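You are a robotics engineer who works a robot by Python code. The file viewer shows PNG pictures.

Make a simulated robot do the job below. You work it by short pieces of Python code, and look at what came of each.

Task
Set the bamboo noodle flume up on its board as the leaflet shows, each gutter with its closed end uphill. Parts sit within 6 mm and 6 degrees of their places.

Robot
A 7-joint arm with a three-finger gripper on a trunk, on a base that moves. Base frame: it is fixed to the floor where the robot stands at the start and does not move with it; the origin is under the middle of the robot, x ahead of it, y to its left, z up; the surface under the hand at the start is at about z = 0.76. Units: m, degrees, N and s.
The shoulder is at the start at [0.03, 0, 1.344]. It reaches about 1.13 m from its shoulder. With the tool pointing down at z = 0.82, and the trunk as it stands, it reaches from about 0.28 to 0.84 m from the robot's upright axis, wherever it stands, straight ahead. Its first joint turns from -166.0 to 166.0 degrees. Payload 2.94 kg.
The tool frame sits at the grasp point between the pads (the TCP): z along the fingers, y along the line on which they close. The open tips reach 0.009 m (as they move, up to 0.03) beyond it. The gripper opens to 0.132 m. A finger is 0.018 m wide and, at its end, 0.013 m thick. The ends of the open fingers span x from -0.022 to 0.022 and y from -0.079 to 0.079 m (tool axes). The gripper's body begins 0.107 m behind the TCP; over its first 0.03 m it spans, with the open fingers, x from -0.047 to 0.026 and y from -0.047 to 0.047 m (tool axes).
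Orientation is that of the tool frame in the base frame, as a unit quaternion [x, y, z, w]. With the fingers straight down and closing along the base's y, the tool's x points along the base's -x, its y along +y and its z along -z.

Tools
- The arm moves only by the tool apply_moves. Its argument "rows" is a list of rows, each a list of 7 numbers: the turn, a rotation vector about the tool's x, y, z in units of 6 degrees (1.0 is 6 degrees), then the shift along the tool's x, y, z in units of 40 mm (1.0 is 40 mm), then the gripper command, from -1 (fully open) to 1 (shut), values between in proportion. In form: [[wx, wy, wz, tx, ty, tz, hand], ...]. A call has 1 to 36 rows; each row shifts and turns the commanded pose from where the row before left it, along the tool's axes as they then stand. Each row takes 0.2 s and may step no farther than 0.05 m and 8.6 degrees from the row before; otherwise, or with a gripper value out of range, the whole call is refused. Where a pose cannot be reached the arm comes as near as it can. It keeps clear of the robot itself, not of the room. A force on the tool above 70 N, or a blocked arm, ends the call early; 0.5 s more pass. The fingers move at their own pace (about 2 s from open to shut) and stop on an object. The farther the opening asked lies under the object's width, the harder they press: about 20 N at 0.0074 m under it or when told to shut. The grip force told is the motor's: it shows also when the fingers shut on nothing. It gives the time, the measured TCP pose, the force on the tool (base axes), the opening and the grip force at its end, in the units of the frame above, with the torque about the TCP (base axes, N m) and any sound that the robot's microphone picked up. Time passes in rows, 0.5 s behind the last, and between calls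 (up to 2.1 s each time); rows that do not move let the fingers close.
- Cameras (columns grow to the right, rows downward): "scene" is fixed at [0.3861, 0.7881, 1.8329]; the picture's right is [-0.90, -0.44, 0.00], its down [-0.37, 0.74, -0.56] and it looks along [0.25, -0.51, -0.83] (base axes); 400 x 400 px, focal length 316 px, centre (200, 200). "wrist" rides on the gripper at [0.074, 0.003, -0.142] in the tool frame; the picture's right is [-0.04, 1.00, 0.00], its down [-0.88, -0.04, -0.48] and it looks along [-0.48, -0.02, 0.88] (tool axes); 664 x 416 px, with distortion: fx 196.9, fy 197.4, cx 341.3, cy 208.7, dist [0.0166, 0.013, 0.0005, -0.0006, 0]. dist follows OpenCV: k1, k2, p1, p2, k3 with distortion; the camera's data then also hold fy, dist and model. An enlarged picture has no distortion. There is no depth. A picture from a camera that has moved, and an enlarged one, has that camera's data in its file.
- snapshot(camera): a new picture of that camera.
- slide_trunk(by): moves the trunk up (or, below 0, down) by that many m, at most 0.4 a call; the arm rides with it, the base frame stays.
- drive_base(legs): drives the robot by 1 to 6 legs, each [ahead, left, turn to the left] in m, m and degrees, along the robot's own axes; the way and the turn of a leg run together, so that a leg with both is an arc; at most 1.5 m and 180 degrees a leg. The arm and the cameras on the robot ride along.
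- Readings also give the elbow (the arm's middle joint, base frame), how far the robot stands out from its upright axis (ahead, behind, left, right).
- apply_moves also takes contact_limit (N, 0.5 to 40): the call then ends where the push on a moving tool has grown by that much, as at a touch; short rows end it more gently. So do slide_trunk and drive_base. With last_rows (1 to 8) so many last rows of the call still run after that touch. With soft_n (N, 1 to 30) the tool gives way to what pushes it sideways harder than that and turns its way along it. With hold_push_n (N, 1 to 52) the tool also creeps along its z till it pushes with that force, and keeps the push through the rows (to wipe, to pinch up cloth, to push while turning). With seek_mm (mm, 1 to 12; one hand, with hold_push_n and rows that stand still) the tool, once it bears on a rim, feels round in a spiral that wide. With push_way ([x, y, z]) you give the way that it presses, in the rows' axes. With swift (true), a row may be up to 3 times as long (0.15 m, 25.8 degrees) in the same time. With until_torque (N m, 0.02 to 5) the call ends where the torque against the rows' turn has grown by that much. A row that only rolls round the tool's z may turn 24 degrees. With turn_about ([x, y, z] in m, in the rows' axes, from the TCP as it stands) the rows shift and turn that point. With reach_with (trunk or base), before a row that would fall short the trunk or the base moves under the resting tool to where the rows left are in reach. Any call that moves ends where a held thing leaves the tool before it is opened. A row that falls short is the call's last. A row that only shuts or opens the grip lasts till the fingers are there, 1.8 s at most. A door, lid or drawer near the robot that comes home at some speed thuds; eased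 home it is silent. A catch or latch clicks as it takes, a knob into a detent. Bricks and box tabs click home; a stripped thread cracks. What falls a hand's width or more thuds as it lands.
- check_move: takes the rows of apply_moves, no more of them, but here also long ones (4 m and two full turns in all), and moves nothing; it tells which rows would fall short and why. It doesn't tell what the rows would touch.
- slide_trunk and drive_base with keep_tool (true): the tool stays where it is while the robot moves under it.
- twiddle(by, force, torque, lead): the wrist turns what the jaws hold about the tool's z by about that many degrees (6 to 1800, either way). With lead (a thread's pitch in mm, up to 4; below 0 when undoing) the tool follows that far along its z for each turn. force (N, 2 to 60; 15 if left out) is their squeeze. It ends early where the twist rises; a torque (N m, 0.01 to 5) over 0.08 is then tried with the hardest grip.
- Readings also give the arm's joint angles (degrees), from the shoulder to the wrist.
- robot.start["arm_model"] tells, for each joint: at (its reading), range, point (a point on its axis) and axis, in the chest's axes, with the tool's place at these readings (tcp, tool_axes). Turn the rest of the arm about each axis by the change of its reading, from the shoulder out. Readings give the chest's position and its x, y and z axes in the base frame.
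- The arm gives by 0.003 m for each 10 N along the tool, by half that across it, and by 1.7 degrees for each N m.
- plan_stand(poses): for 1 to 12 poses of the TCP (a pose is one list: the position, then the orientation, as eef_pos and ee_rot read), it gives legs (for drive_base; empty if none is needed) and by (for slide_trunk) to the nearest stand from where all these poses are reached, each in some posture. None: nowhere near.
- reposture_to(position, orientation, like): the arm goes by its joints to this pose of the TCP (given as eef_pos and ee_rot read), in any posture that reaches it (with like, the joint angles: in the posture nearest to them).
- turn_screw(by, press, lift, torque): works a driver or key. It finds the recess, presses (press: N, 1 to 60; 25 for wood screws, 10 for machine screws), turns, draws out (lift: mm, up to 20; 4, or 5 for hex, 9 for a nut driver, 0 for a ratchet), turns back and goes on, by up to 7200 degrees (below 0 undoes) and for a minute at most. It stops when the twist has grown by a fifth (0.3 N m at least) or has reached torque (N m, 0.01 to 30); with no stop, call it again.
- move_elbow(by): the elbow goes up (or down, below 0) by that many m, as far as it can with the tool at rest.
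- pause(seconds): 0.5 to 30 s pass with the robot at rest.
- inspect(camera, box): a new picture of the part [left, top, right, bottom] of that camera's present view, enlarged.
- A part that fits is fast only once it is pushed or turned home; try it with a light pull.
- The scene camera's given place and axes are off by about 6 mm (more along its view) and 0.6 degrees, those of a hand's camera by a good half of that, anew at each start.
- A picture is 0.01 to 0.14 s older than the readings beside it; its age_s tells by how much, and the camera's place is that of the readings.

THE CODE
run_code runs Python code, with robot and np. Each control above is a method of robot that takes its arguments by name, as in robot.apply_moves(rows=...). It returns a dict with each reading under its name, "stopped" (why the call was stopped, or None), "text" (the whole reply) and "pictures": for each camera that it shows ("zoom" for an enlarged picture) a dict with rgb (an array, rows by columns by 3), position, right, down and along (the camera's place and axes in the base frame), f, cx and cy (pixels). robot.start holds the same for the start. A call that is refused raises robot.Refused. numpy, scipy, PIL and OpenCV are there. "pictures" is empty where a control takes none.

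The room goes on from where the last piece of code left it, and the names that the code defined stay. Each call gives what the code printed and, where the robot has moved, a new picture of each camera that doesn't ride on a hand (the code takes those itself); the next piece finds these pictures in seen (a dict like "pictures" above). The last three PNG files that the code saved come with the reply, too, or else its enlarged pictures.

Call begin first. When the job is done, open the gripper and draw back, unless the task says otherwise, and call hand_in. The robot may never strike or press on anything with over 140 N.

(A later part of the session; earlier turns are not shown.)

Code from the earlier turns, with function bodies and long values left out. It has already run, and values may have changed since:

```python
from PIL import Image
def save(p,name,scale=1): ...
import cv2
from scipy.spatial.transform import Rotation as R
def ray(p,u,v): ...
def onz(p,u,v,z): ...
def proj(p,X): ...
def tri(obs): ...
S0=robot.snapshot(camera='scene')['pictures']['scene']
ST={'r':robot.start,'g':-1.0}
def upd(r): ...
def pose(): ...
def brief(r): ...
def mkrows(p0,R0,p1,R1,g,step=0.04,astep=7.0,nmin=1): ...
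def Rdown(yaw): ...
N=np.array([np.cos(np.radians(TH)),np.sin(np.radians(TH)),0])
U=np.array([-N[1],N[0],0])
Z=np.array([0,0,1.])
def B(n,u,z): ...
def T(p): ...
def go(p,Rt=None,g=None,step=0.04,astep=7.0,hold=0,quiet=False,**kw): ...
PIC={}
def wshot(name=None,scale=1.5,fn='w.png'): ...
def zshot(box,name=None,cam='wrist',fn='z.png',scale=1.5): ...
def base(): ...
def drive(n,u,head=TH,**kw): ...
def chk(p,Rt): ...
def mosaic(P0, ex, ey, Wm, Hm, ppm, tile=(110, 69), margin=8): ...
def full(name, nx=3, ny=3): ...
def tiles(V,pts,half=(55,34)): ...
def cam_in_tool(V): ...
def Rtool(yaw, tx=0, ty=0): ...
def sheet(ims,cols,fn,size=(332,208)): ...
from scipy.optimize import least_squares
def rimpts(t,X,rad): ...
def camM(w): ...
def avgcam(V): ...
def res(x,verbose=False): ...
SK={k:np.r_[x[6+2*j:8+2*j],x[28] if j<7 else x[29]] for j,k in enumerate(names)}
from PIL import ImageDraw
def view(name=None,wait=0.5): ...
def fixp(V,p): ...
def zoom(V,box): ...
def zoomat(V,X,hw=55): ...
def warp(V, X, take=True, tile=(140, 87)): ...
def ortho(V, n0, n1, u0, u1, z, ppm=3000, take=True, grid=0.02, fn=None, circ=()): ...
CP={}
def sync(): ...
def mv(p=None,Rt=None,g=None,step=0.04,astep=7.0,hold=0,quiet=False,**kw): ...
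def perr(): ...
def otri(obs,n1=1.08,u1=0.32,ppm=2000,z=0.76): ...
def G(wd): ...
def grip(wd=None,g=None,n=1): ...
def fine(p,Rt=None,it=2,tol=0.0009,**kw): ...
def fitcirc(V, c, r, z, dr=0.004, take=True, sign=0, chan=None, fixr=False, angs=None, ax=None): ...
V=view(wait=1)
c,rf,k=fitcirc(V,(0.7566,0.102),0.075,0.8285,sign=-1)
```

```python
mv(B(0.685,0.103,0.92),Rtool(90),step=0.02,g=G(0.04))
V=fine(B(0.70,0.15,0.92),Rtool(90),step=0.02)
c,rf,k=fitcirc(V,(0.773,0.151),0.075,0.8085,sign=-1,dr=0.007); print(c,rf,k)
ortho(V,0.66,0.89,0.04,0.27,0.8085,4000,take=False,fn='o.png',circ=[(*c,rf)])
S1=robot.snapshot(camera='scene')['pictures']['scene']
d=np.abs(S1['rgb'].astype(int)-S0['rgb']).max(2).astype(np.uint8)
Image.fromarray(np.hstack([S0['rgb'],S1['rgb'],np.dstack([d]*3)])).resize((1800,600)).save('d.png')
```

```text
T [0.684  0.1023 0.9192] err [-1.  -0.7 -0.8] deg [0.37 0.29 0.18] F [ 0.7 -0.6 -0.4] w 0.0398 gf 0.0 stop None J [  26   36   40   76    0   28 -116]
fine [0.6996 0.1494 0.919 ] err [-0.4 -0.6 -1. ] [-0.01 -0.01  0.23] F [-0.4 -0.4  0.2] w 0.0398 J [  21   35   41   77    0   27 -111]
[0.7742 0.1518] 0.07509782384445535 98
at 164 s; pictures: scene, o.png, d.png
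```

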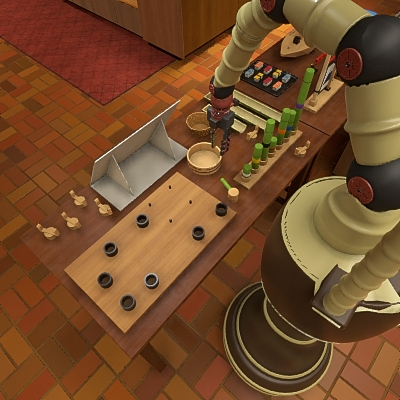

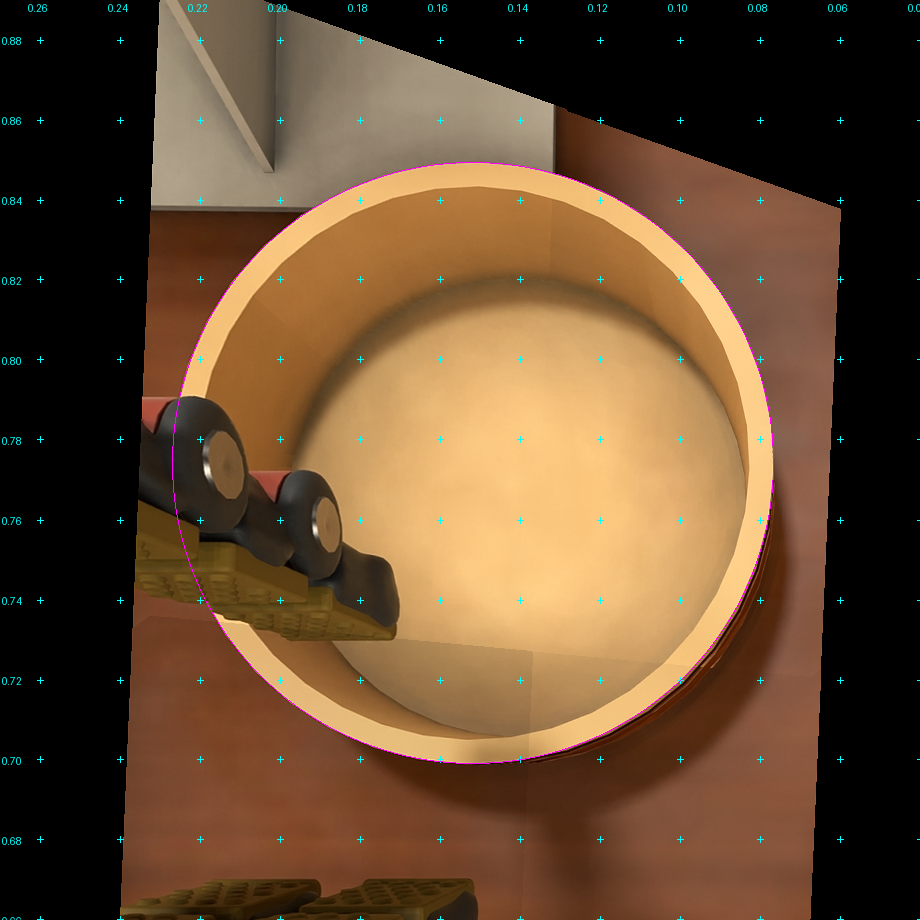

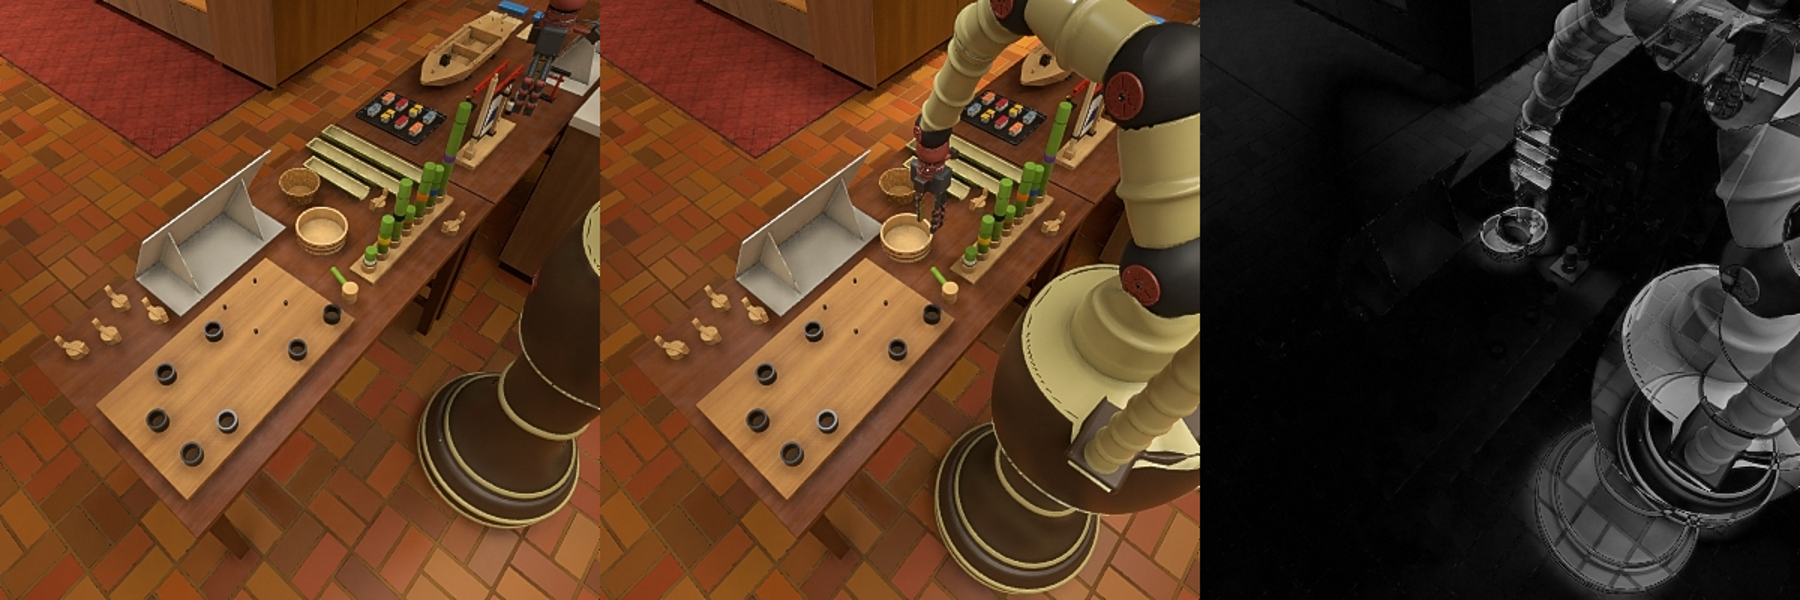

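```python
tc=np.array([0.7742,0.1518])
V=fine(B(tc[0]-0.0718,tc[1],0.855),Rtool(90),step=0.02)
c,rf,k=fitcirc(V,tc,0.075,0.8085,sign=-1); print(c,rf,k)
assert k>50 and np.linalg.norm(c-tc)<0.003
r=mv(B(tc[0]-0.0718,tc[1],0.811),step=0.005,contact_limit=5); assert not r['stopped']
V=view(); print(T(V['pt']))
c,rf,k=fitcirc(V,tc,0.075,0.8085,sign=-1); print(c,rf,k); assert k>30
grip(g=1,n=3); V=view(); print(T(V['pt']),V['gw'],V['F'],V['Tq'])
mv(CP['p']+[0,0,0.02],step=0.004); V=view(wait=1); print(T(V['pt']),V['gw'],V['F'],V['Tq'])
c,rf,k=fitcirc(V,tc,0.075,0.8285,sign=-1); print(c,rf,k)
ortho(V,0.66,0.89,0.04,0.27,0.8285,4000,take=False,fn='o.png',circ=[(*c,rf)]); save(V['w'],'w.png',1.5)
```

```text
fine [0.7032 0.1518 0.8542] err [ 0.8 -0.  -0.8] [-0.01  0.03 -0.31] F [ 1.1 -0.3  0.2] w 0.0398 J [  21   43   41   72    0   23 -110]
[0.7744 0.1523] 0.07529291811229542 92
T [0.7033 0.1518 0.8105] err [ 0.9 -0.  -0.5] deg [ 0.   0.  -0.3] F [ 1.   0.1 -0.5] w 0.0398 gf 0.0 stop None J [  21   49   41   68    0   22 -110]
[0.7028 0.1516 0.8106]
[0.7738 0.1529] 0.07535074027672782 97
grip 0.0062 19.5 F [ 0.4 -1.   1.5] 
[0.7039 0.1502 0.8109] 0.0062 [ 0.9 -0.6  1.2] [-0.11 -0.36 -0.12]
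T [0.7043 0.1515 0.8309] err [ 1.9 -0.3 -0.1] deg [-0.07 -0.09 -0.3 ] F [-0.8  0.8  0.2] w 0.0062 gf 20.0 stop None J [  21   46   42   70    0   22 -111]
[0.7038 0.1515 0.8305] 0.0062 [ 0.7  0.6 -1.7] [0.01 0.1  0.02]
[0.771 0.153] 0.07145522155067478 62
at 175 s; pictures: scene, o.png, w.png
```

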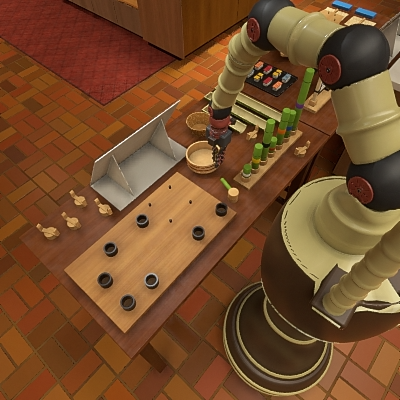

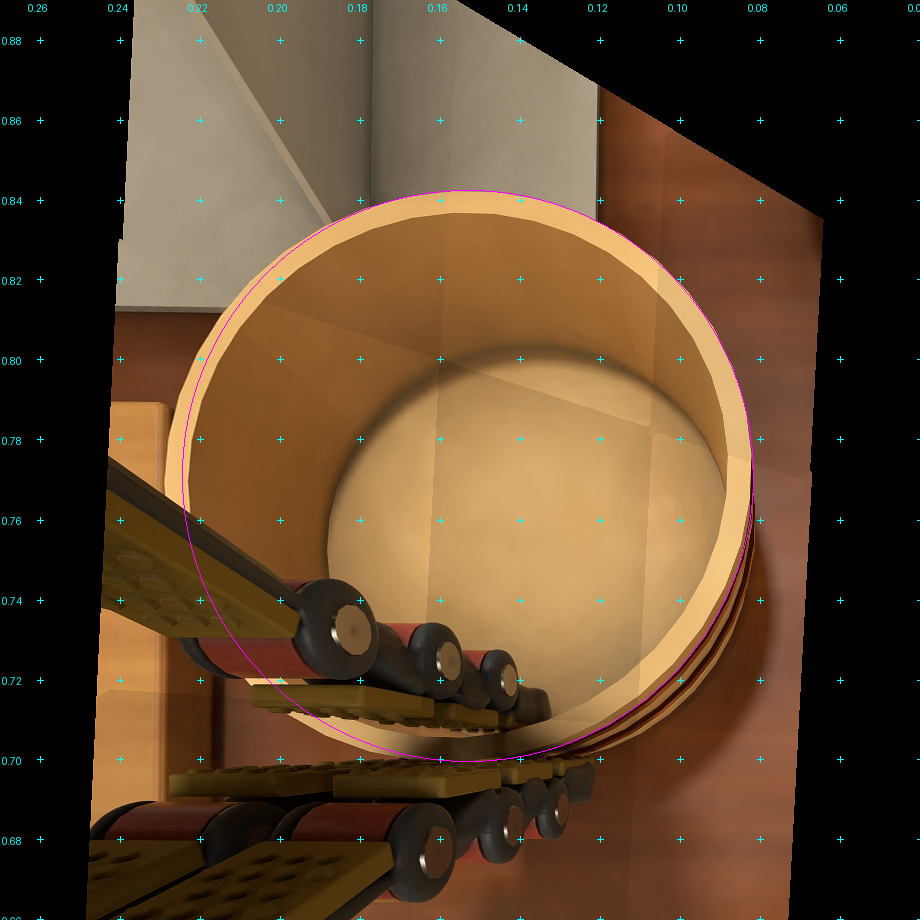

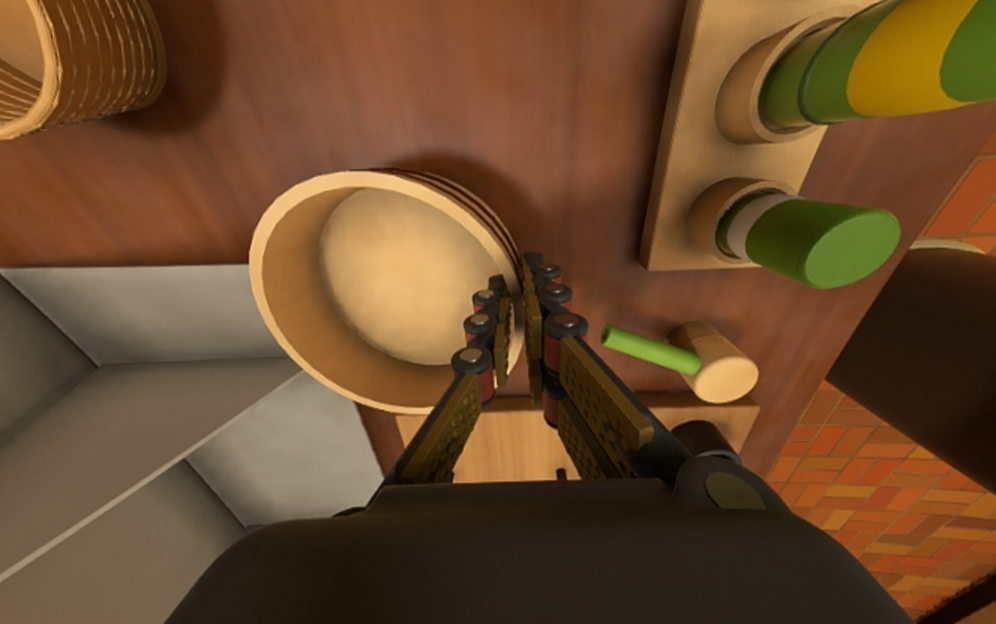

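```python
def basis(nv):
    a=N-nv*(N@nv);a/=np.linalg.norm(a);return a,np.cross(nv,a)
def fit3d(V,C,nv,r,dr=0.008,sign=-1,take=True,its=4):
    C=np.array(C,float);nv=np.array(nv,float);th=np.radians(np.arange(0,360,2.0))
    if take:
        g=np.linspace(-r-dr,r+dr,96);gn,gu=np.meshgrid(g,g); warp(V,C+gn[...,None]*N+gu[...,None]*U,True,tile=(110,69))
    for it in range(its):
        a,b=basis(nv);rr=np.arange(r-dr,r+dr,0.0001);D=np.cos(th)[:,None]*a+np.sin(th)[:,None]*b
        X=C+D[:,None,:]*rr[None,:,None]; im=warp(V,X,False).astype(np.float32);valid=(im.sum(2)>0).all(1)
        im=cv2.GaussianBlur(im,(0,0),sigmaX=2.0,sigmaY=0.01);gr=np.gradient(im,axis=1);sc=np.linalg.norm(gr,axis=2)
        if sign: sc=sc*(np.sign(gr.sum(2))==sign)
        k=sc.argmax(1);ok=valid&(k>1)&(k<len(rr)-2)&(sc.max(1)>0.8)
        P=X[np.arange(len(th)),k][ok];Dv=P-V['o']
        def f(x):
            n2=nv+a*x[3]+b*x[4];n2/=np.linalg.norm(n2);C2=C+x[:3]
            Q=V['o']+Dv*(((C2-V['o'])@n2)/(Dv@n2))[:,None];return np.linalg.norm(Q-C2,axis=1)-r
        s=least_squares(f,np.zeros(5),loss='cauchy',f_scale=0.001 if it==0 else 0.0002,x_scale=[1e-3]*3+[1e-2]*2)
        C=C+s.x[:3];nv=nv+a*s.x[3]+b*s.x[4];nv/=np.linalg.norm(nv);dr=max(0.002,dr/2)
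    return C,nv,int((np.abs(s.fun)<0.0003).sum())
def draw(V,polys,fn,box=None,scale=2):
    p=V['w'] if box is None else zoom(V,box)
    im=Image.fromarray(p['rgb']).resize((p['rgb'].shape[1]*scale,p['rgb'].shape[0]*scale),Image.LANCZOS);d=ImageDraw.Draw(im)
    for P in polys:
        uv=proj(p,P)*scale+(0.5*scale if box is None else 0); d.line([tuple(q) for q in uv],fill=(255,0,255))
    im.save(fn)
def circ3(C,nv,r):
    a,b=basis(np.array(nv,float));th=np.linspace(0,2*np.pi,73)[:,None];return C+r*(np.cos(th)*a+np.sin(th)*b)
mv(B(0.704,0.152,0.89),step=0.015); V=view(wait=1)
C,nv,k=fit3d(V,B(0.775,0.157,0.884),Z+0.05*N,0.075); print(T(C),T(nv),k,T(C-V['pt']))
Ct=V['Rt'].inv().apply(C-V['pt']);nt=V['Rt'].inv().apply(nv);print(Ct,nt)
draw(V,[circ3(C,nv,0.075)],'w.png',box=[130,90,430,300])
```

```text
T [0.702  0.1506 0.8908] err [-2.  -1.4  0.8] deg [ 0.02 -0.16 -0.3 ] F [-0.2  1.  -1.6] w 0.0062 gf 19.6 stop None J [  21   39   41   75    0   25 -111]
[0.7727 0.1562 0.885 ] [0.0573 0.003  0.9984] 149 [ 0.0708  0.0058 -0.0053]
[-0.0062 -0.0707  0.0055] [-0.004  -0.0604 -0.9982]
at 177 s; pictures: scene, w.png
```

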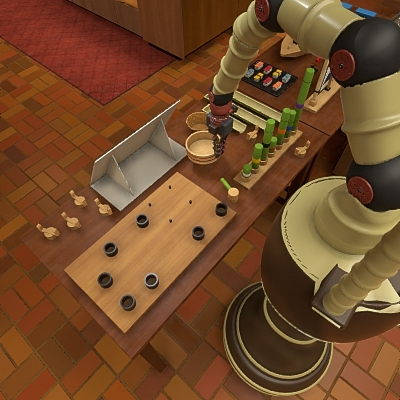

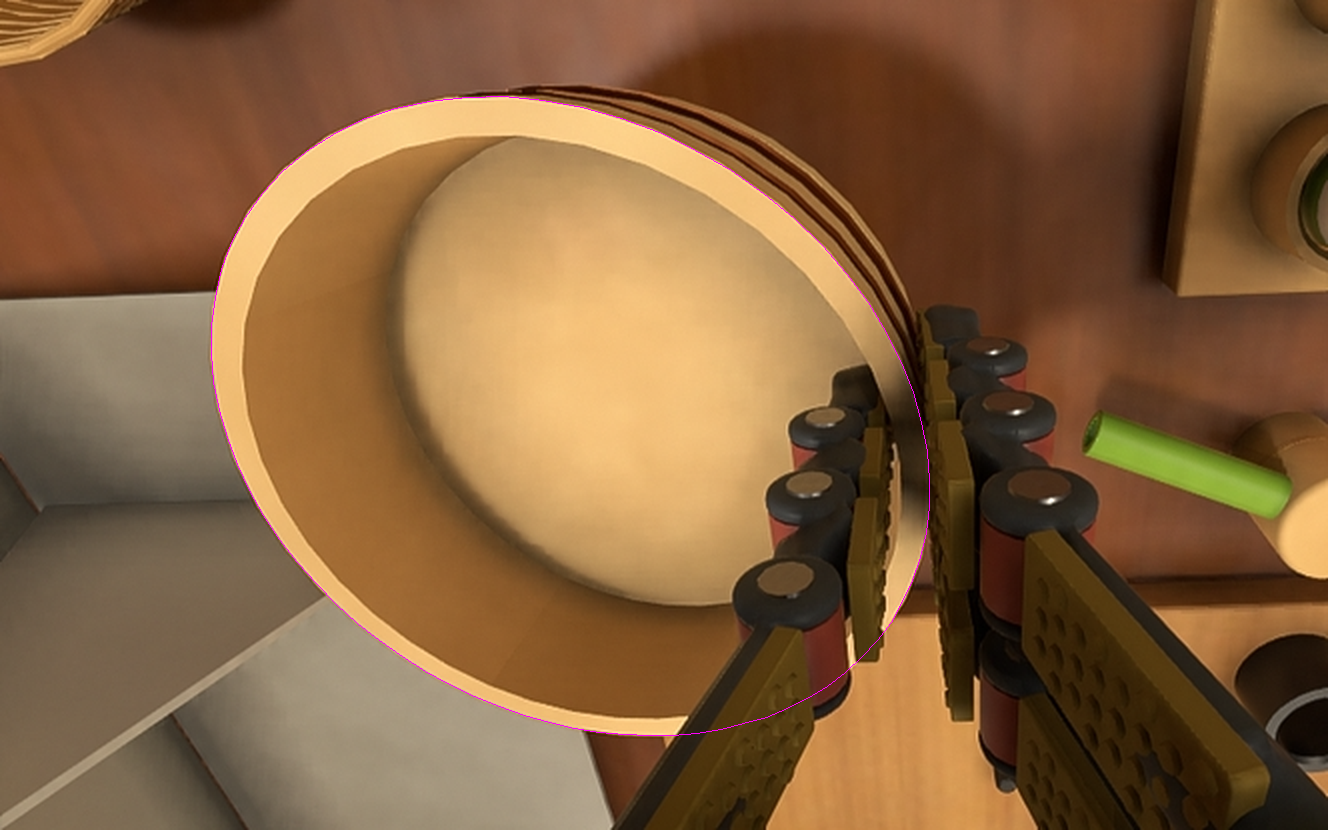

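```python
def align(Rt,nt,to=Z):
    a=Rt.apply(nt);ax=np.cross(a,to);s=np.linalg.norm(ax)
    return R.from_rotvec(ax/s*np.arctan2(s,a@to))*Rt if s>1e-9 else Rt
PC=np.mean([SK[k] for k in('p1','p2','p3','p4')],0); print(T(PC))
Rt=align(Rtool(90),nt)
mv(B(0.66,0.25,0.92),Rt,step=0.02)
def tubpose(z): return np.r_[PC[:2],z]-Rt.apply(Ct)
mv(tubpose(0.91),Rt,step=0.02)
V=fine(tubpose(0.852),Rt,step=0.015)
C,nv,k=fit3d(V,V['pt']+V['Rt'].apply(Ct),V['Rt'].apply(nt),0.075,dr=0.004); print(T(C),T(nv),k)
def pinsee(V,keys,rad=0.0036):
    out={}
    for k in keys:
        t=zoomat(V,SK[k]); q=rimpts(t,SK[k],rad)
        if q is None: print(k,'not seen'); continue
        P=np.array([onz(t,u,v,SK[k][2]) for u,v in q]); out[k]=P.mean(0); print(k,np.round(T(P.mean(0)-SK[k])*1000,1),'r',np.linalg.norm(P-P.mean(0),axis=1).mean().round(4))
    return out
pinsee(V,['p1','p3']); pinsee(V,['black','purple'],0.0227)
draw(V,[circ3(C,nv,0.075),circ3(C-nv*0.047,nv,0.073)]+[circ3(SK[k],Z,0.0036) for k in('p1','p2','p3','p4')],'w.png',box=[130,90,430,300])
```

```text
[0.7255 0.42   0.7955]
T [0.6606 0.2497 0.9209] err [ 0.6 -0.3  0.9] deg [-0.04  0.13 -0.39] F [ 0.2 -0.1 -0.4] w 0.0062 gf 19.8 stop None J [  13   26   47   88    4   15 -106]
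T [0.6559 0.4156 0.9116] err [1.3 1.8 0.4] deg [-0.2   0.11 -0.4 ] F [ 0.5  0.1 -0.9] w 0.0062 gf 19.7 stop None J [ -6  27  48  89  -1  13 -82]
fine [0.6542 0.4135 0.8537] err [-0.4 -0.3  0.5] [0.03 0.04 0.08] F [ 0.7  0.1 -1. ] w 0.0062 J [ -6  34  49  84   0   9 -84]
[0.7253 0.4198 0.8522] [ 0.0042 -0.0017  1.    ] 146
p1 not seen
p3 not seen
black [-0.3 -0.5  0. ] r 0.0229
purple not seen
at 186 s; pictures: scene, w.png
```

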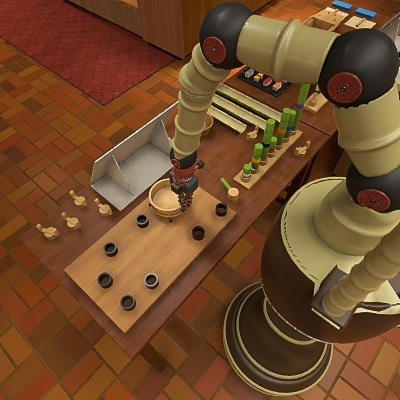

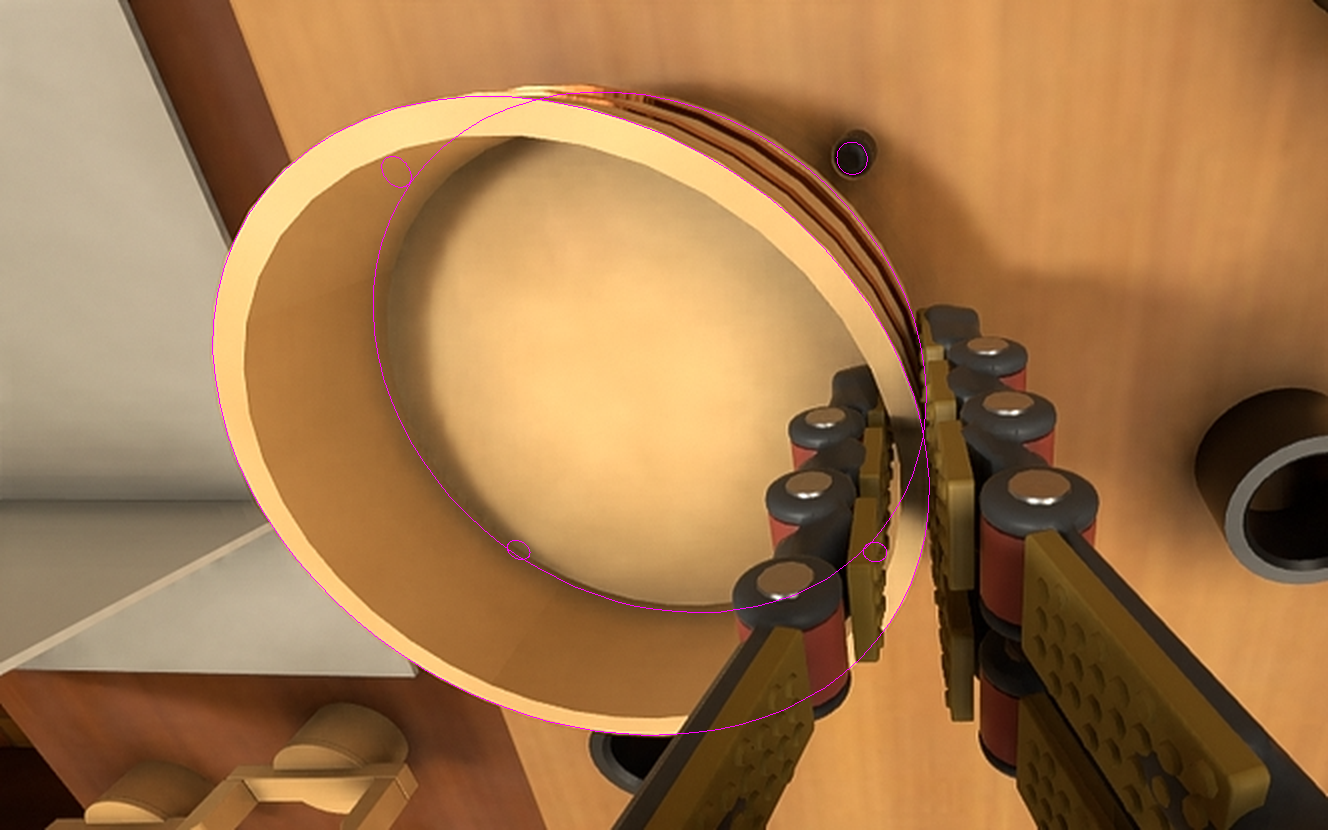

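```python
def down(dz,lim=4,step=0.002,**kw):
    r=mv(CP['p']-[0,0,dz],step=step,contact_limit=lim,quiet=True,**kw) if False else None
    p=CP['p']-np.array([0,0,dz]); rows=mkrows(CP['p'],CP['R'],p,CP['R'],ST['g'],step)
    for i in range(0,len(rows),36):
        r=upd(robot.apply_moves(rows=rows[i:i+36],contact_limit=lim,**kw))
        if r['stopped']: break
    for l in r['text'].split('\n'):
        if any(k in l.lower() for k in('sound','heard','click','thud')): print('  >>',l)
    V=view(); CP['p'],CP['R']=V['pt'],V['Rt']
    print('down',T(V['pt']),'F',np.round(T(V['F']),1),'Tq',np.round(T(V['Tq']),2),'w',V['gw'],(r['stopped'] or 'no touch')[:40]); return V,bool(r['stopped'])
V,t=down(0.03,lim=4,step=0.0015)
C,nv,k=fit3d(V,V['pt']+V['Rt'].apply(Ct),V['Rt'].apply(nt),0.075,dr=0.004); print(T(C),T(nv),k)
draw(V,[circ3(C,nv,0.075)],'w.png',box=[130,90,430,300])
```

```text
down [0.654  0.4132 0.833 ] F [ 0.7 -0.7 -0.8] Tq [-0.02  0.04 -0.02] w 0.0062 stopped in row 17: the force on the tool
[0.7249 0.4196 0.8317] [0.0017 0.0002 1.    ] 148
at 190 s; pictures: scene, w.png
```

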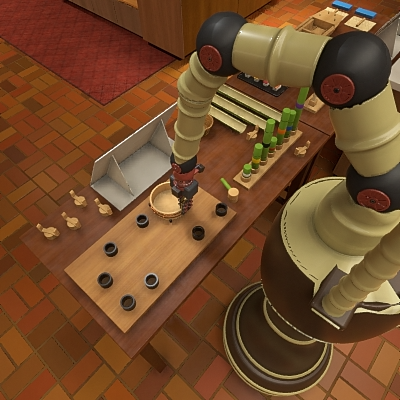

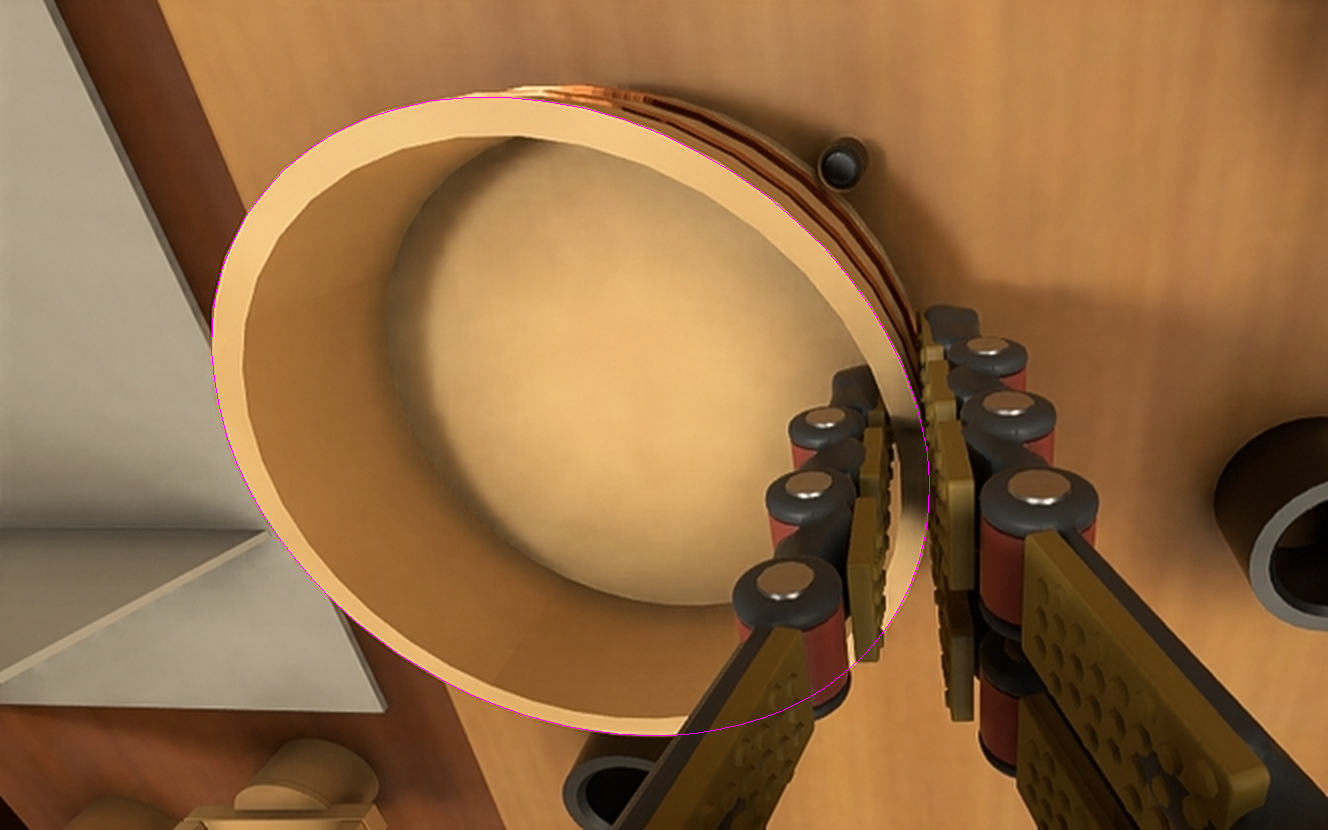

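```python
grip(0.028,n=2)
mv(CP['p']+[0,0,0.06],step=0.015,quiet=True)
mv(B(0.68,0.42,0.98),Rtool(90),step=0.03,quiet=True); V=view()
c,rf,k=fitcirc(V,T(PC),0.075,0.832,sign=-1); print('tub',c,rf,k); TUB=c
mv(B(0.70,0.36,1.12),Rtool(0),g=-1,quiet=True)
drive(0.125,0.24); r=upd(robot.slide_trunk(by=-0.06)); print(r['stopped'],r['chest position'],T(r['eef_pos'])); sync()
V=fine(B(0.70,0.30,1.04),Rtool(0),it=0)
pinsee(V,['black','purple','white'],0.0227)
mv(B(0.76,0.05,1.06),Rtool(0),quiet=True)
V=fine(B(0.92,0.008,0.97),Rtool(0)); PIC['k1']=V
c,rf,k=fitcirc(V,(0.9207,0.0078),0.063,0.8155,sign=-1); print('basket',c,rf,k)
ortho(V,0.83,1.01,-0.08,0.10,0.8155,5000,take=False,fn='o.png',circ=[(*c,rf)]); save(V['w'],'w.png',1.5)
```

```text
grip 0.0281 0.1 F [ 0.4 -0.4 -0.6] 
tub [0.7252 0.4195] 0.07508501665572281 105
base [0.1259 0.2365 0.    ] -13.8 stop None tool [0.7032 0.2383 1.1216] J [0.4, 12.9, 35.1, 91.8, 0.4, 40.0, -0.2] F [0.0, -0.4, -0.6]
None [0.1859, 0.1997, 1.2842] [0.7022 0.2403 1.0618]
fine [0.6979 0.2999 1.0427] err [-2.1 -0.1  2.7] [ 0.03  0.01 -0.01] F [1.  0.7 0.4] w 0.1317 J [-6 14 36 92  0 38  6]
black [-1.6 -0.8  0. ] r 0.0227
purple [-1.6 -0.4  0. ] r 0.0227
white [-2. -1.  0.] r 0.0223
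fine [0.9198 0.0099 0.969 ] err [-0.2  1.9 -1. ] [-0.   -0.16  0.02] F [0.1 0.4 0.3] w 0.1317 J [ 17  57  18  46   0  58 -17]
basket [0.92   0.0089] 0.06323994352991325 96
at 210 s; pictures: scene, o.png, w.png
```

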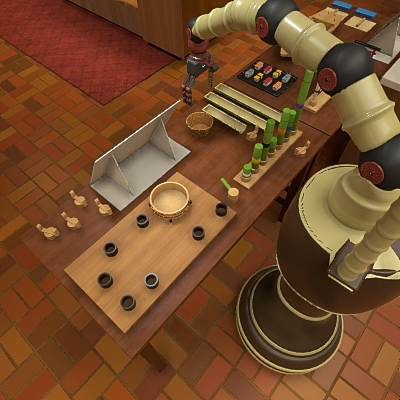

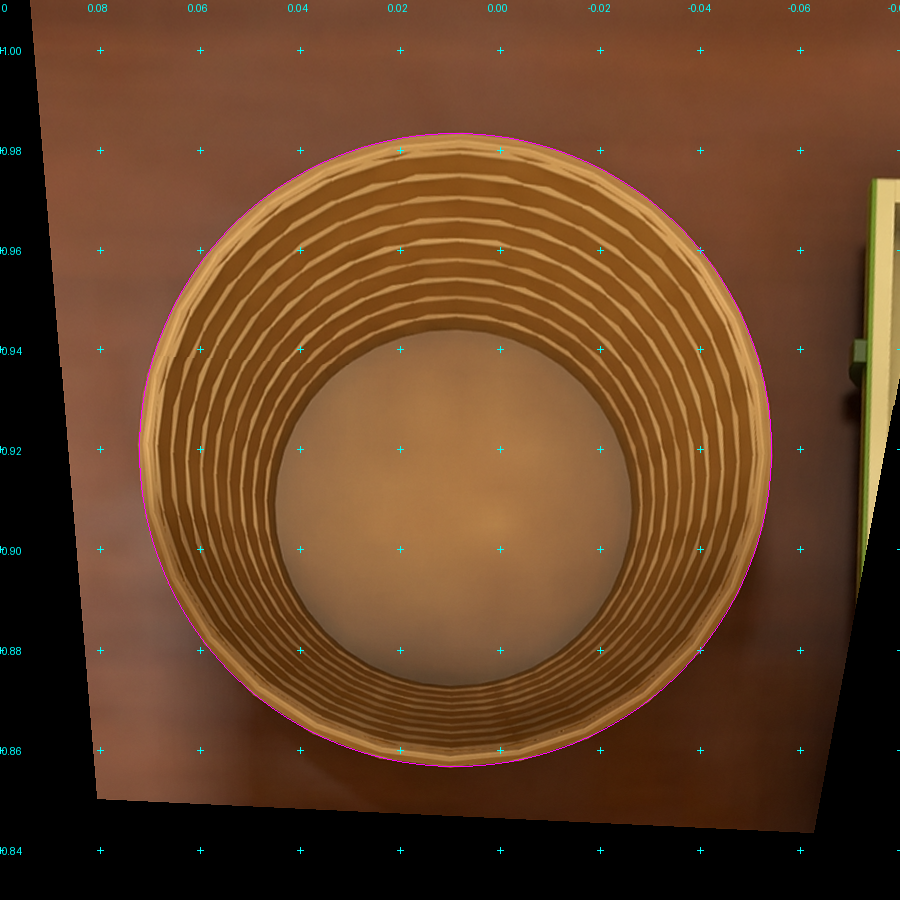

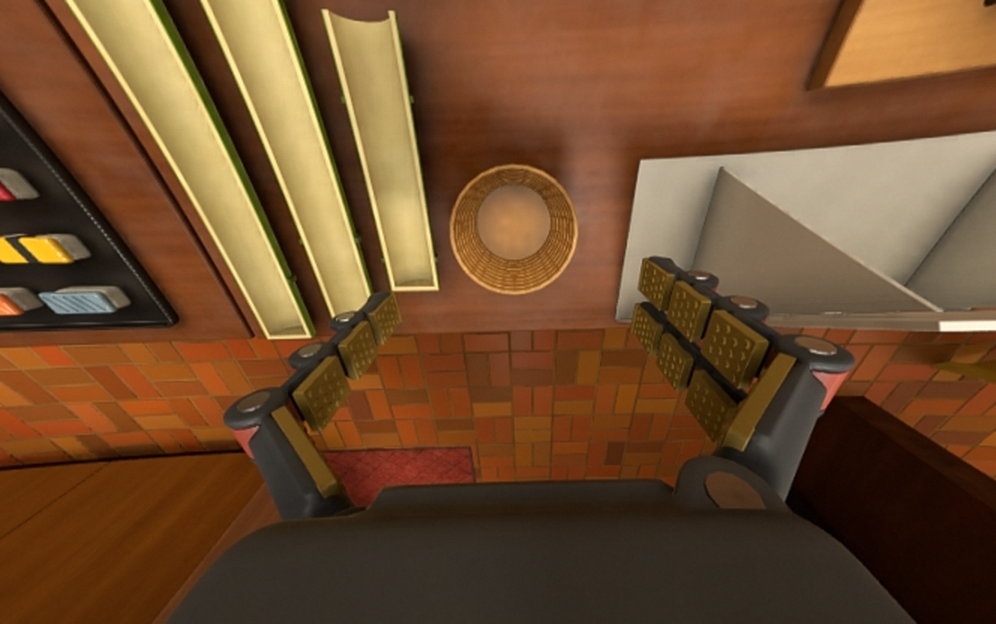

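```python
bc=np.array([0.9202,0.0085])
V=fine(B(*bc,0.836),Rtool(0),step=0.02)
c,rf,k=fitcirc(V,bc,0.063,0.8155,sign=-1); print('basket',c,rf,k, 'rel',c-T(V['pt'])[:2])
assert k>40 and np.linalg.norm(c-bc)<0.003
CP['p'],CP['R']=V['pt'],V['Rt']
print(proj(V['w'],V['pt']+V['Rt'].apply([0,0,0.009])))
draw(V,[circ3(B(*c,0.8155),Z,rf)]+[V['pt']+V['Rt'].apply(np.array([[-0.022,s*0.066,0.009],[0.022,s*0.066,0.009]])) for s in(-1,1)],'w.png',box=[200,110,500,298])
```

```text
fine [0.9212 0.0089 0.8363] err [1.  0.4 0.3] [0.01 0.32 0.05] F [-0.4  0.4  0.8] w 0.1317 J [ 17  71  17  38   0  54 -17]
basket [0.9215 0.0083] 0.06364228944350361 78 rel [ 0.0003 -0.0006]
[[344.4714 200.8947]]
at 215 s; pictures: scene, w.png
```

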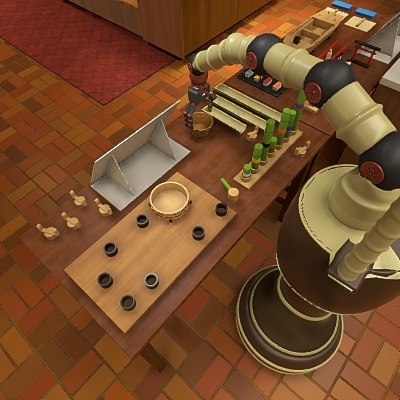

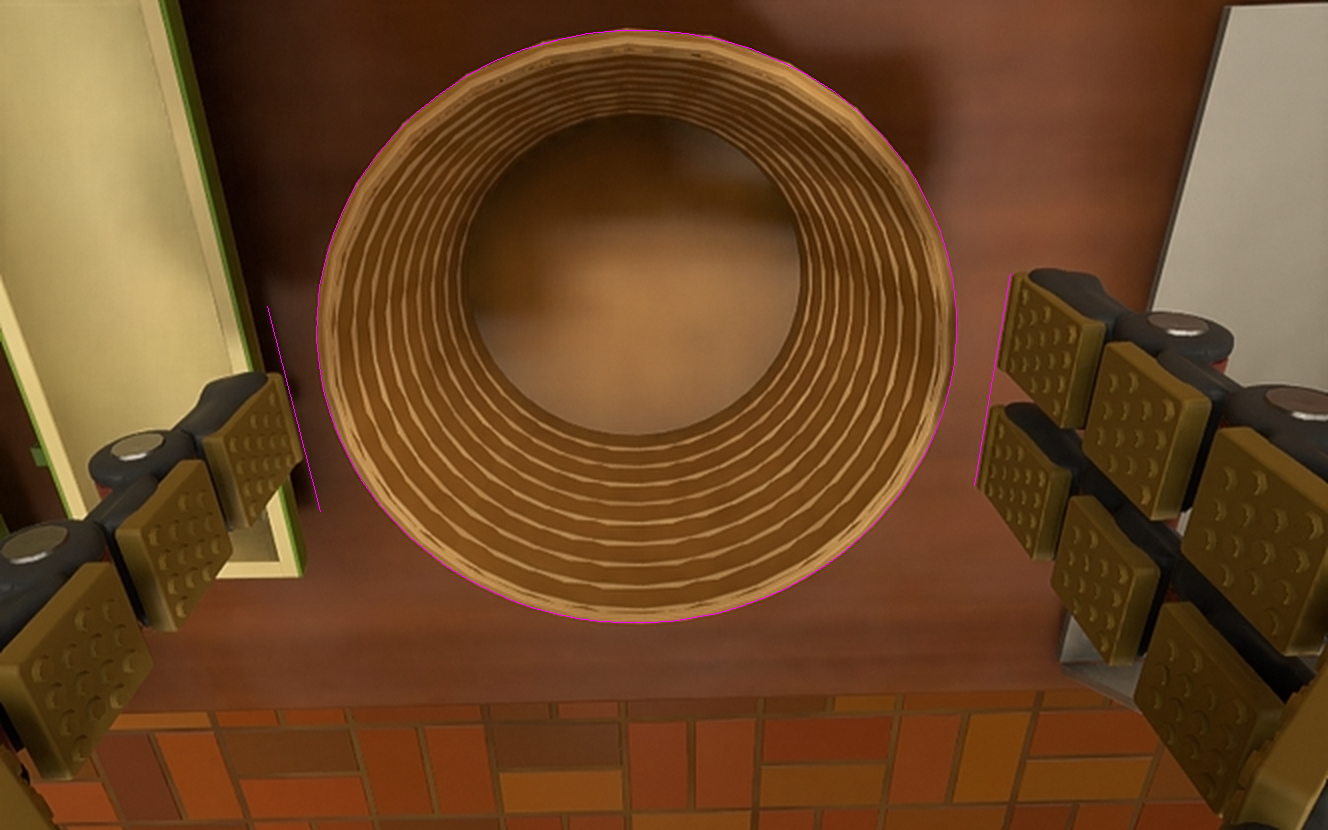

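```python
r=mv(B(0.9215,0.0086,0.8175),Rtool(0),step=0.002,contact_limit=3); assert not r['stopped']
grip(0.120,n=3); V=view(); print(T(V['pt']),V['gw'])
mv(CP['p']+[0,0,0.02],step=0.004); V=view(wait=1); print(V['gw'],V['F'])
C,nv,k=fit3d(V,V['pt']+[0,0,-0.003],Z,0.0633,dr=0.005); print(T(C),T(nv),k,T(C-V['pt']))
Ct=V['Rt'].inv().apply(C-V['pt']);nt=V['Rt'].inv().apply(nv)
draw(V,[circ3(C,nv,0.0633)],'w.png',box=[200,110,500,298])
```

```text
T [0.9198 0.0108 0.8164] err [-1.7  2.2 -1.1] deg [ 0.18  0.37 -0.08] F [-0.9  0.4  0.1] w 0.1317 gf 0.1 stop None J [ 17  74  17  37   0  53 -17]
grip 0.1225 4.3 F [ 0.6 -0.2  0.8] 
[0.9204 0.0102 0.8165] 0.1225
T [0.9191 0.0109 0.8355] err [-2.4  2.3 -2. ] deg [ 0.14 -0.21  0.04] F [-0.4 -0.4 -0.8] w 0.1225 gf 4.5 stop None J [ 17  70  18  39   0  52 -17]
0.1225 [-0.4  0.4 -0.4]
[0.9198 0.0103 0.8355] [-0.003 -0.002  1.   ] 145 [ 0.0008 -0.0003 -0.0004]
at 222 s; pictures: scene, w.png
```

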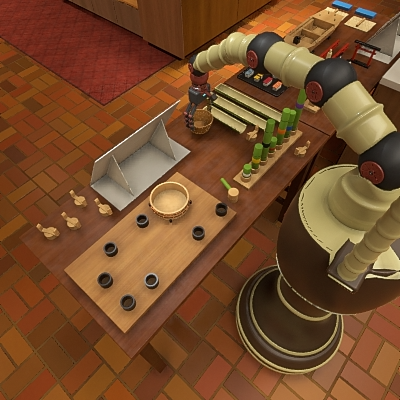

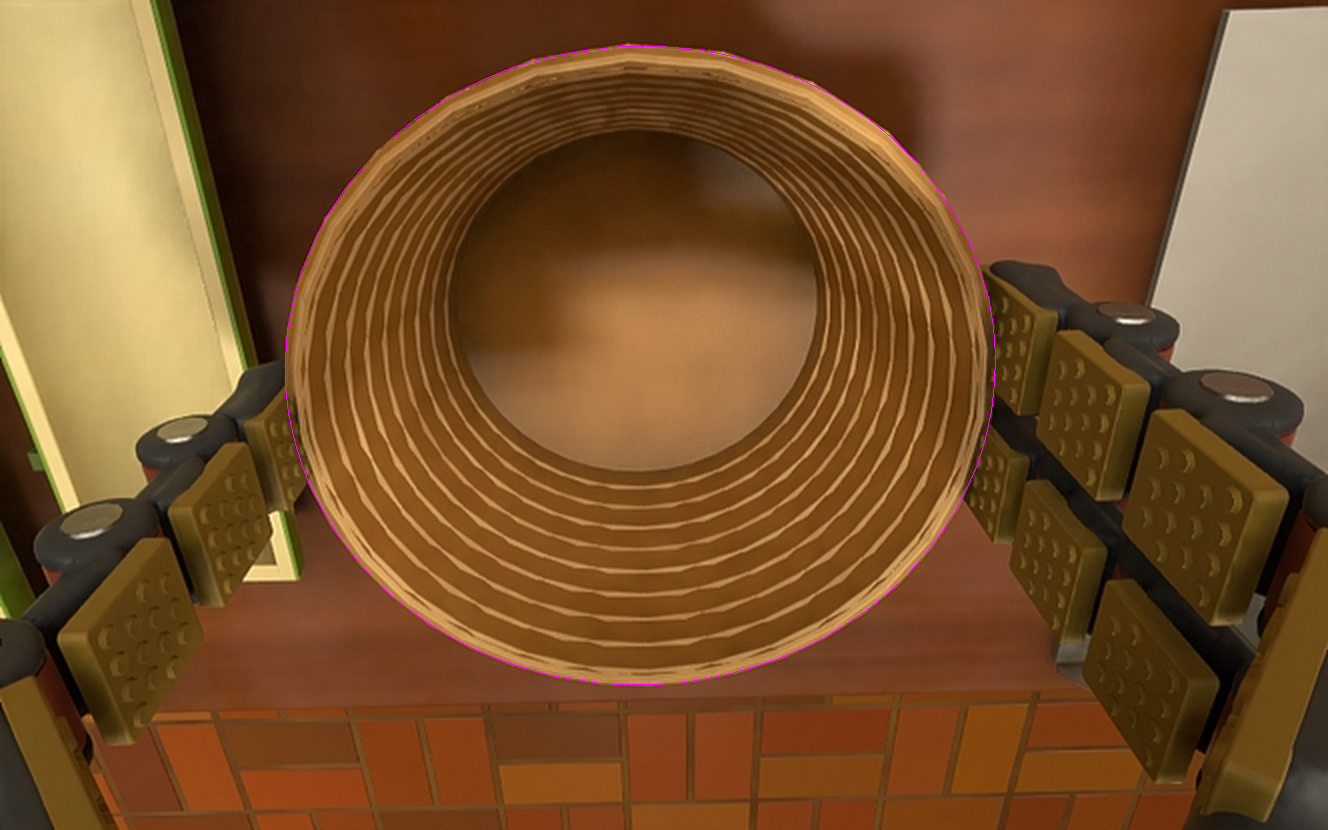

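```python
mv(B(0.90,0.01,0.93),Rtool(0),step=0.015,quiet=True)
mv(B(0.76,0.04,0.94),step=0.02,quiet=True)
mv(B(0.735,0.2,0.94),step=0.02,quiet=True)
mv(B(0.7255,0.42,0.94),step=0.02,quiet=True)
V=view(); o=pinsee(V,['black','purple'],0.0227)
off=np.mean([o[k]-SK[k] for k in o],0) if o else np.zeros(3)
V=fine(B(*TUB,0.895)+off*0.5-Rtool(0).apply(Ct)*[1,1,0],Rtool(0),step=0.015)
C,nv,k=fit3d(V,V['pt']+V['Rt'].apply(Ct),Z,0.0633,dr=0.003); print('basket',T(C),T(nv),k)
o=pinsee(V,['black','purple'],0.0227)
draw(V,[circ3(C,nv,0.0633),circ3(B(*TUB,0.832),Z,0.075)],'w.png',box=[170,70,510,283])
```

```text
black not seen
purple not seen
fine [0.7234 0.4195 0.8952] err [-1.  -0.3  0.2] [ 0.06 -0.12 -0.1 ] F [ 0.1 -1.5 -0.3] w 0.1225 J [-17  33  38  78   0  30  18]
basket [0.7246 0.419  0.8914] [-0.0373 -0.0074  0.9993] 99
black not seen
purple not seen
at 236 s; pictures: scene, w.png
```

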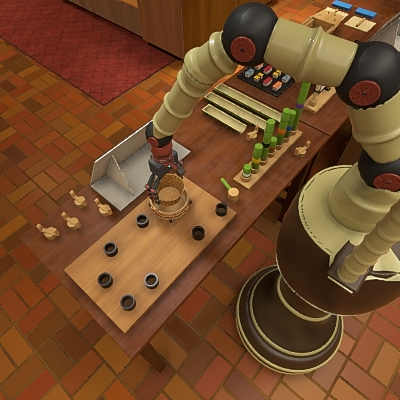

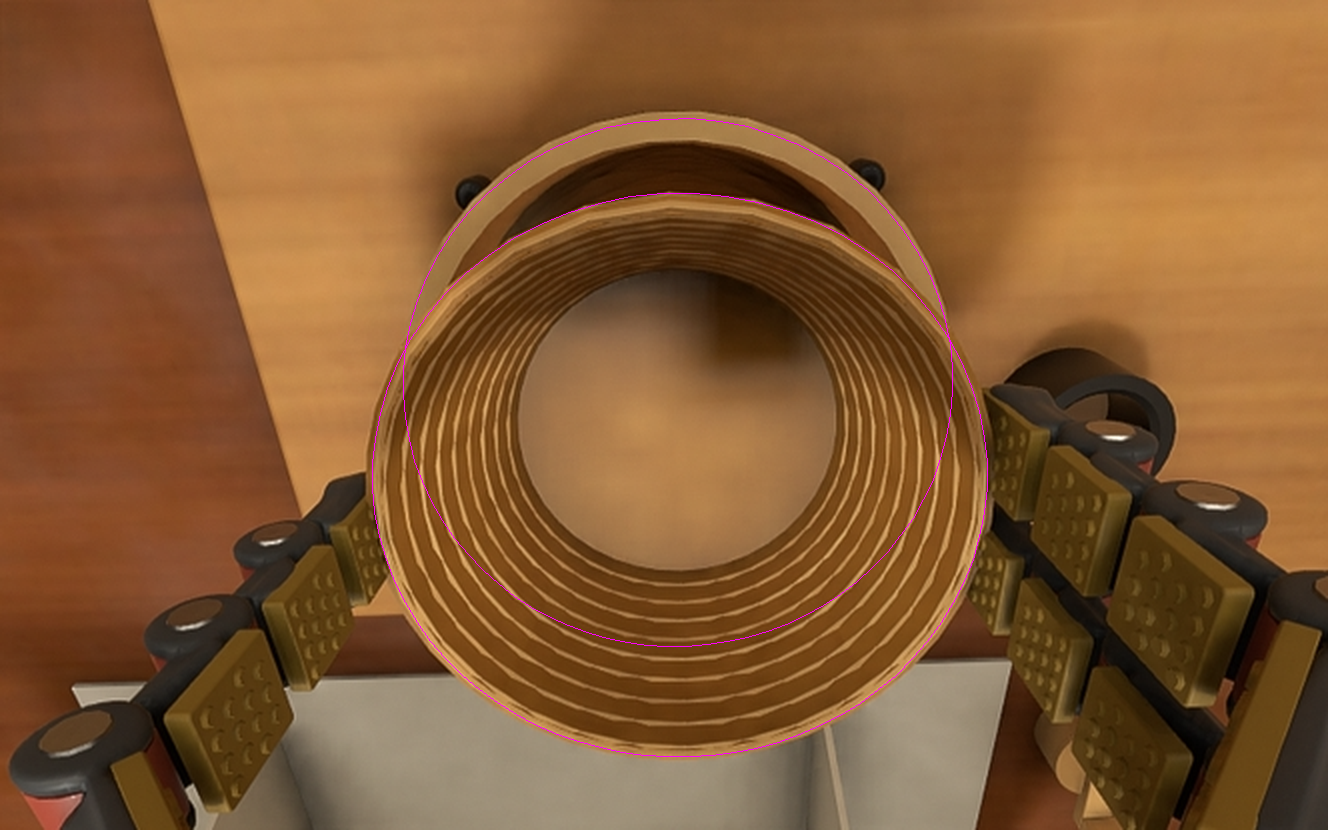

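```python
V=fine(B(0.7226,0.4192,0.856),Rtool(0),step=0.01)
V,t=down(0.016,lim=2.5,step=0.001)
grip(g=-1,n=2)
mv(CP['p']+[0,0,0.04],step=0.005,quiet=True)
V=fine(B(0.76,0.42,0.96),Rtool(0),it=0)
c,rf,k=fitcirc(V,TUB,0.075,0.832,sign=-1); print('tub',c,rf,k)
C,nv,k=fit3d(V,B(*c,0.844),Z,0.0633,dr=0.003); print('basket',T(C),T(nv),k)
ortho(V,0.62,0.83,0.31,0.53,0.835,4000,take=False,fn='o.png')
```

```text
fine [0.7223 0.4191 0.857 ] err [-0.3 -0.1  1. ] [-0.01 -0.03 -0.06] F [ 0.2 -0.5  0.1] w 0.1225 J [-17  37  39  76   0  27  18]
down [0.7224 0.419  0.8472] F [0.7 0.4 0. ] Tq [ 0.04 -0.03  0.01] w 0.1225 stopped in row 12: the force on the tool
grip 0.1318 0.0 F [ 0.5 -0.3  0. ] 
fine [0.7595 0.4186 0.9603] err [-0.5 -1.4  0.3] [-0.02  0.12 -0.1 ] F [ 0.4 -0.5 -0.6] w 0.132 J [-16  31  34  76   0  38  17]
tub [0.7245 0.4203] 0.07508750014410225 120
basket [0.7213 0.4223 0.8427] [-0.1015  0.1696  0.9803] 109
at 248 s; pictures: scene, o.png
```

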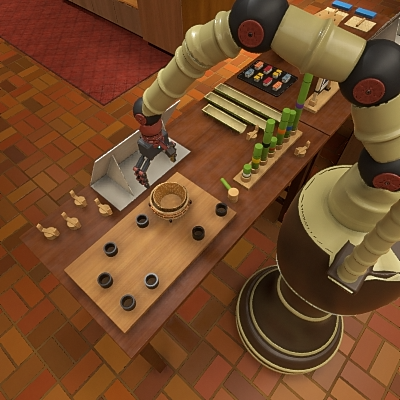

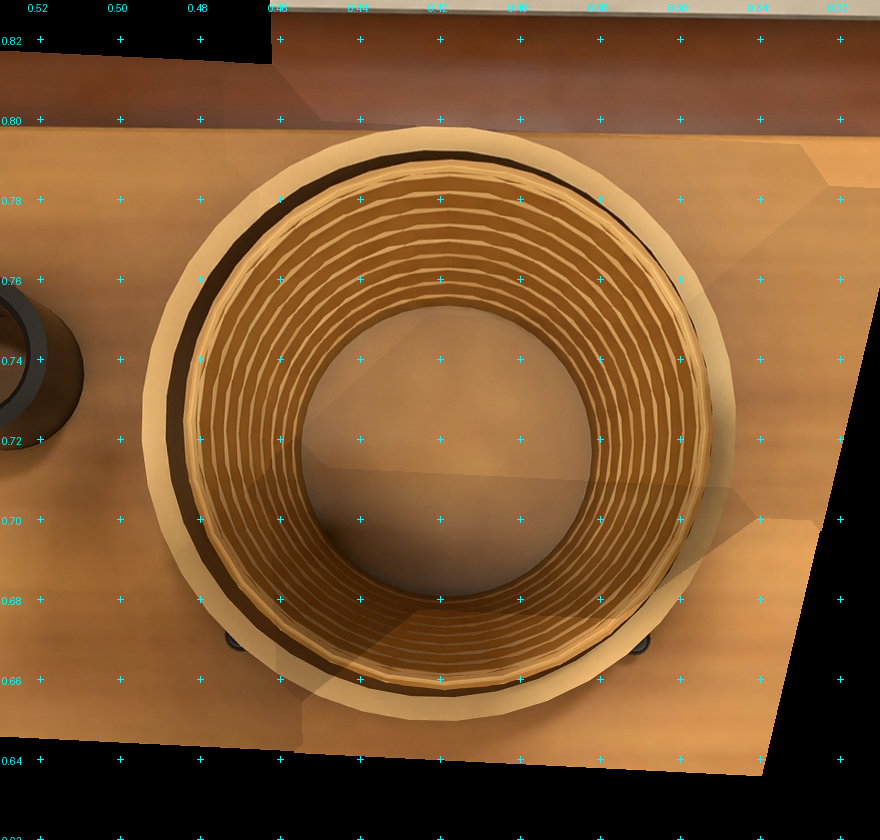

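```python
mv(B(0.68,0.38,1.2),Rtool(0),quiet=True)
mv(B(0.62,0.0,1.2),Rtool(0),quiet=True); V=view('r1'); ortho(V,0.40,0.68,-0.42,0.2,0.95,2500,fn='o1.png',grid=0.05)
mv(B(0.66,-0.2,1.2),Rtool(0),quiet=True); V=view('r2'); ortho(V,0.40,0.68,-0.42,0.2,0.95,2500,fn='o2.png',grid=0.05)
mv(B(0.50,-0.15,1.2),Rtool(0),quiet=True); V=view('r3'); ortho(V,0.40,0.68,-0.42,0.2,0.95,2500,fn='o3.png',grid=0.05); print(ST['r']['joint angles'])
```

```text
[49.1, 1.7, 29.0, 95.2, 0.0, 53.9, -48.6]
at 259 s; pictures: scene, o1.png, o2.png, o3.png
```

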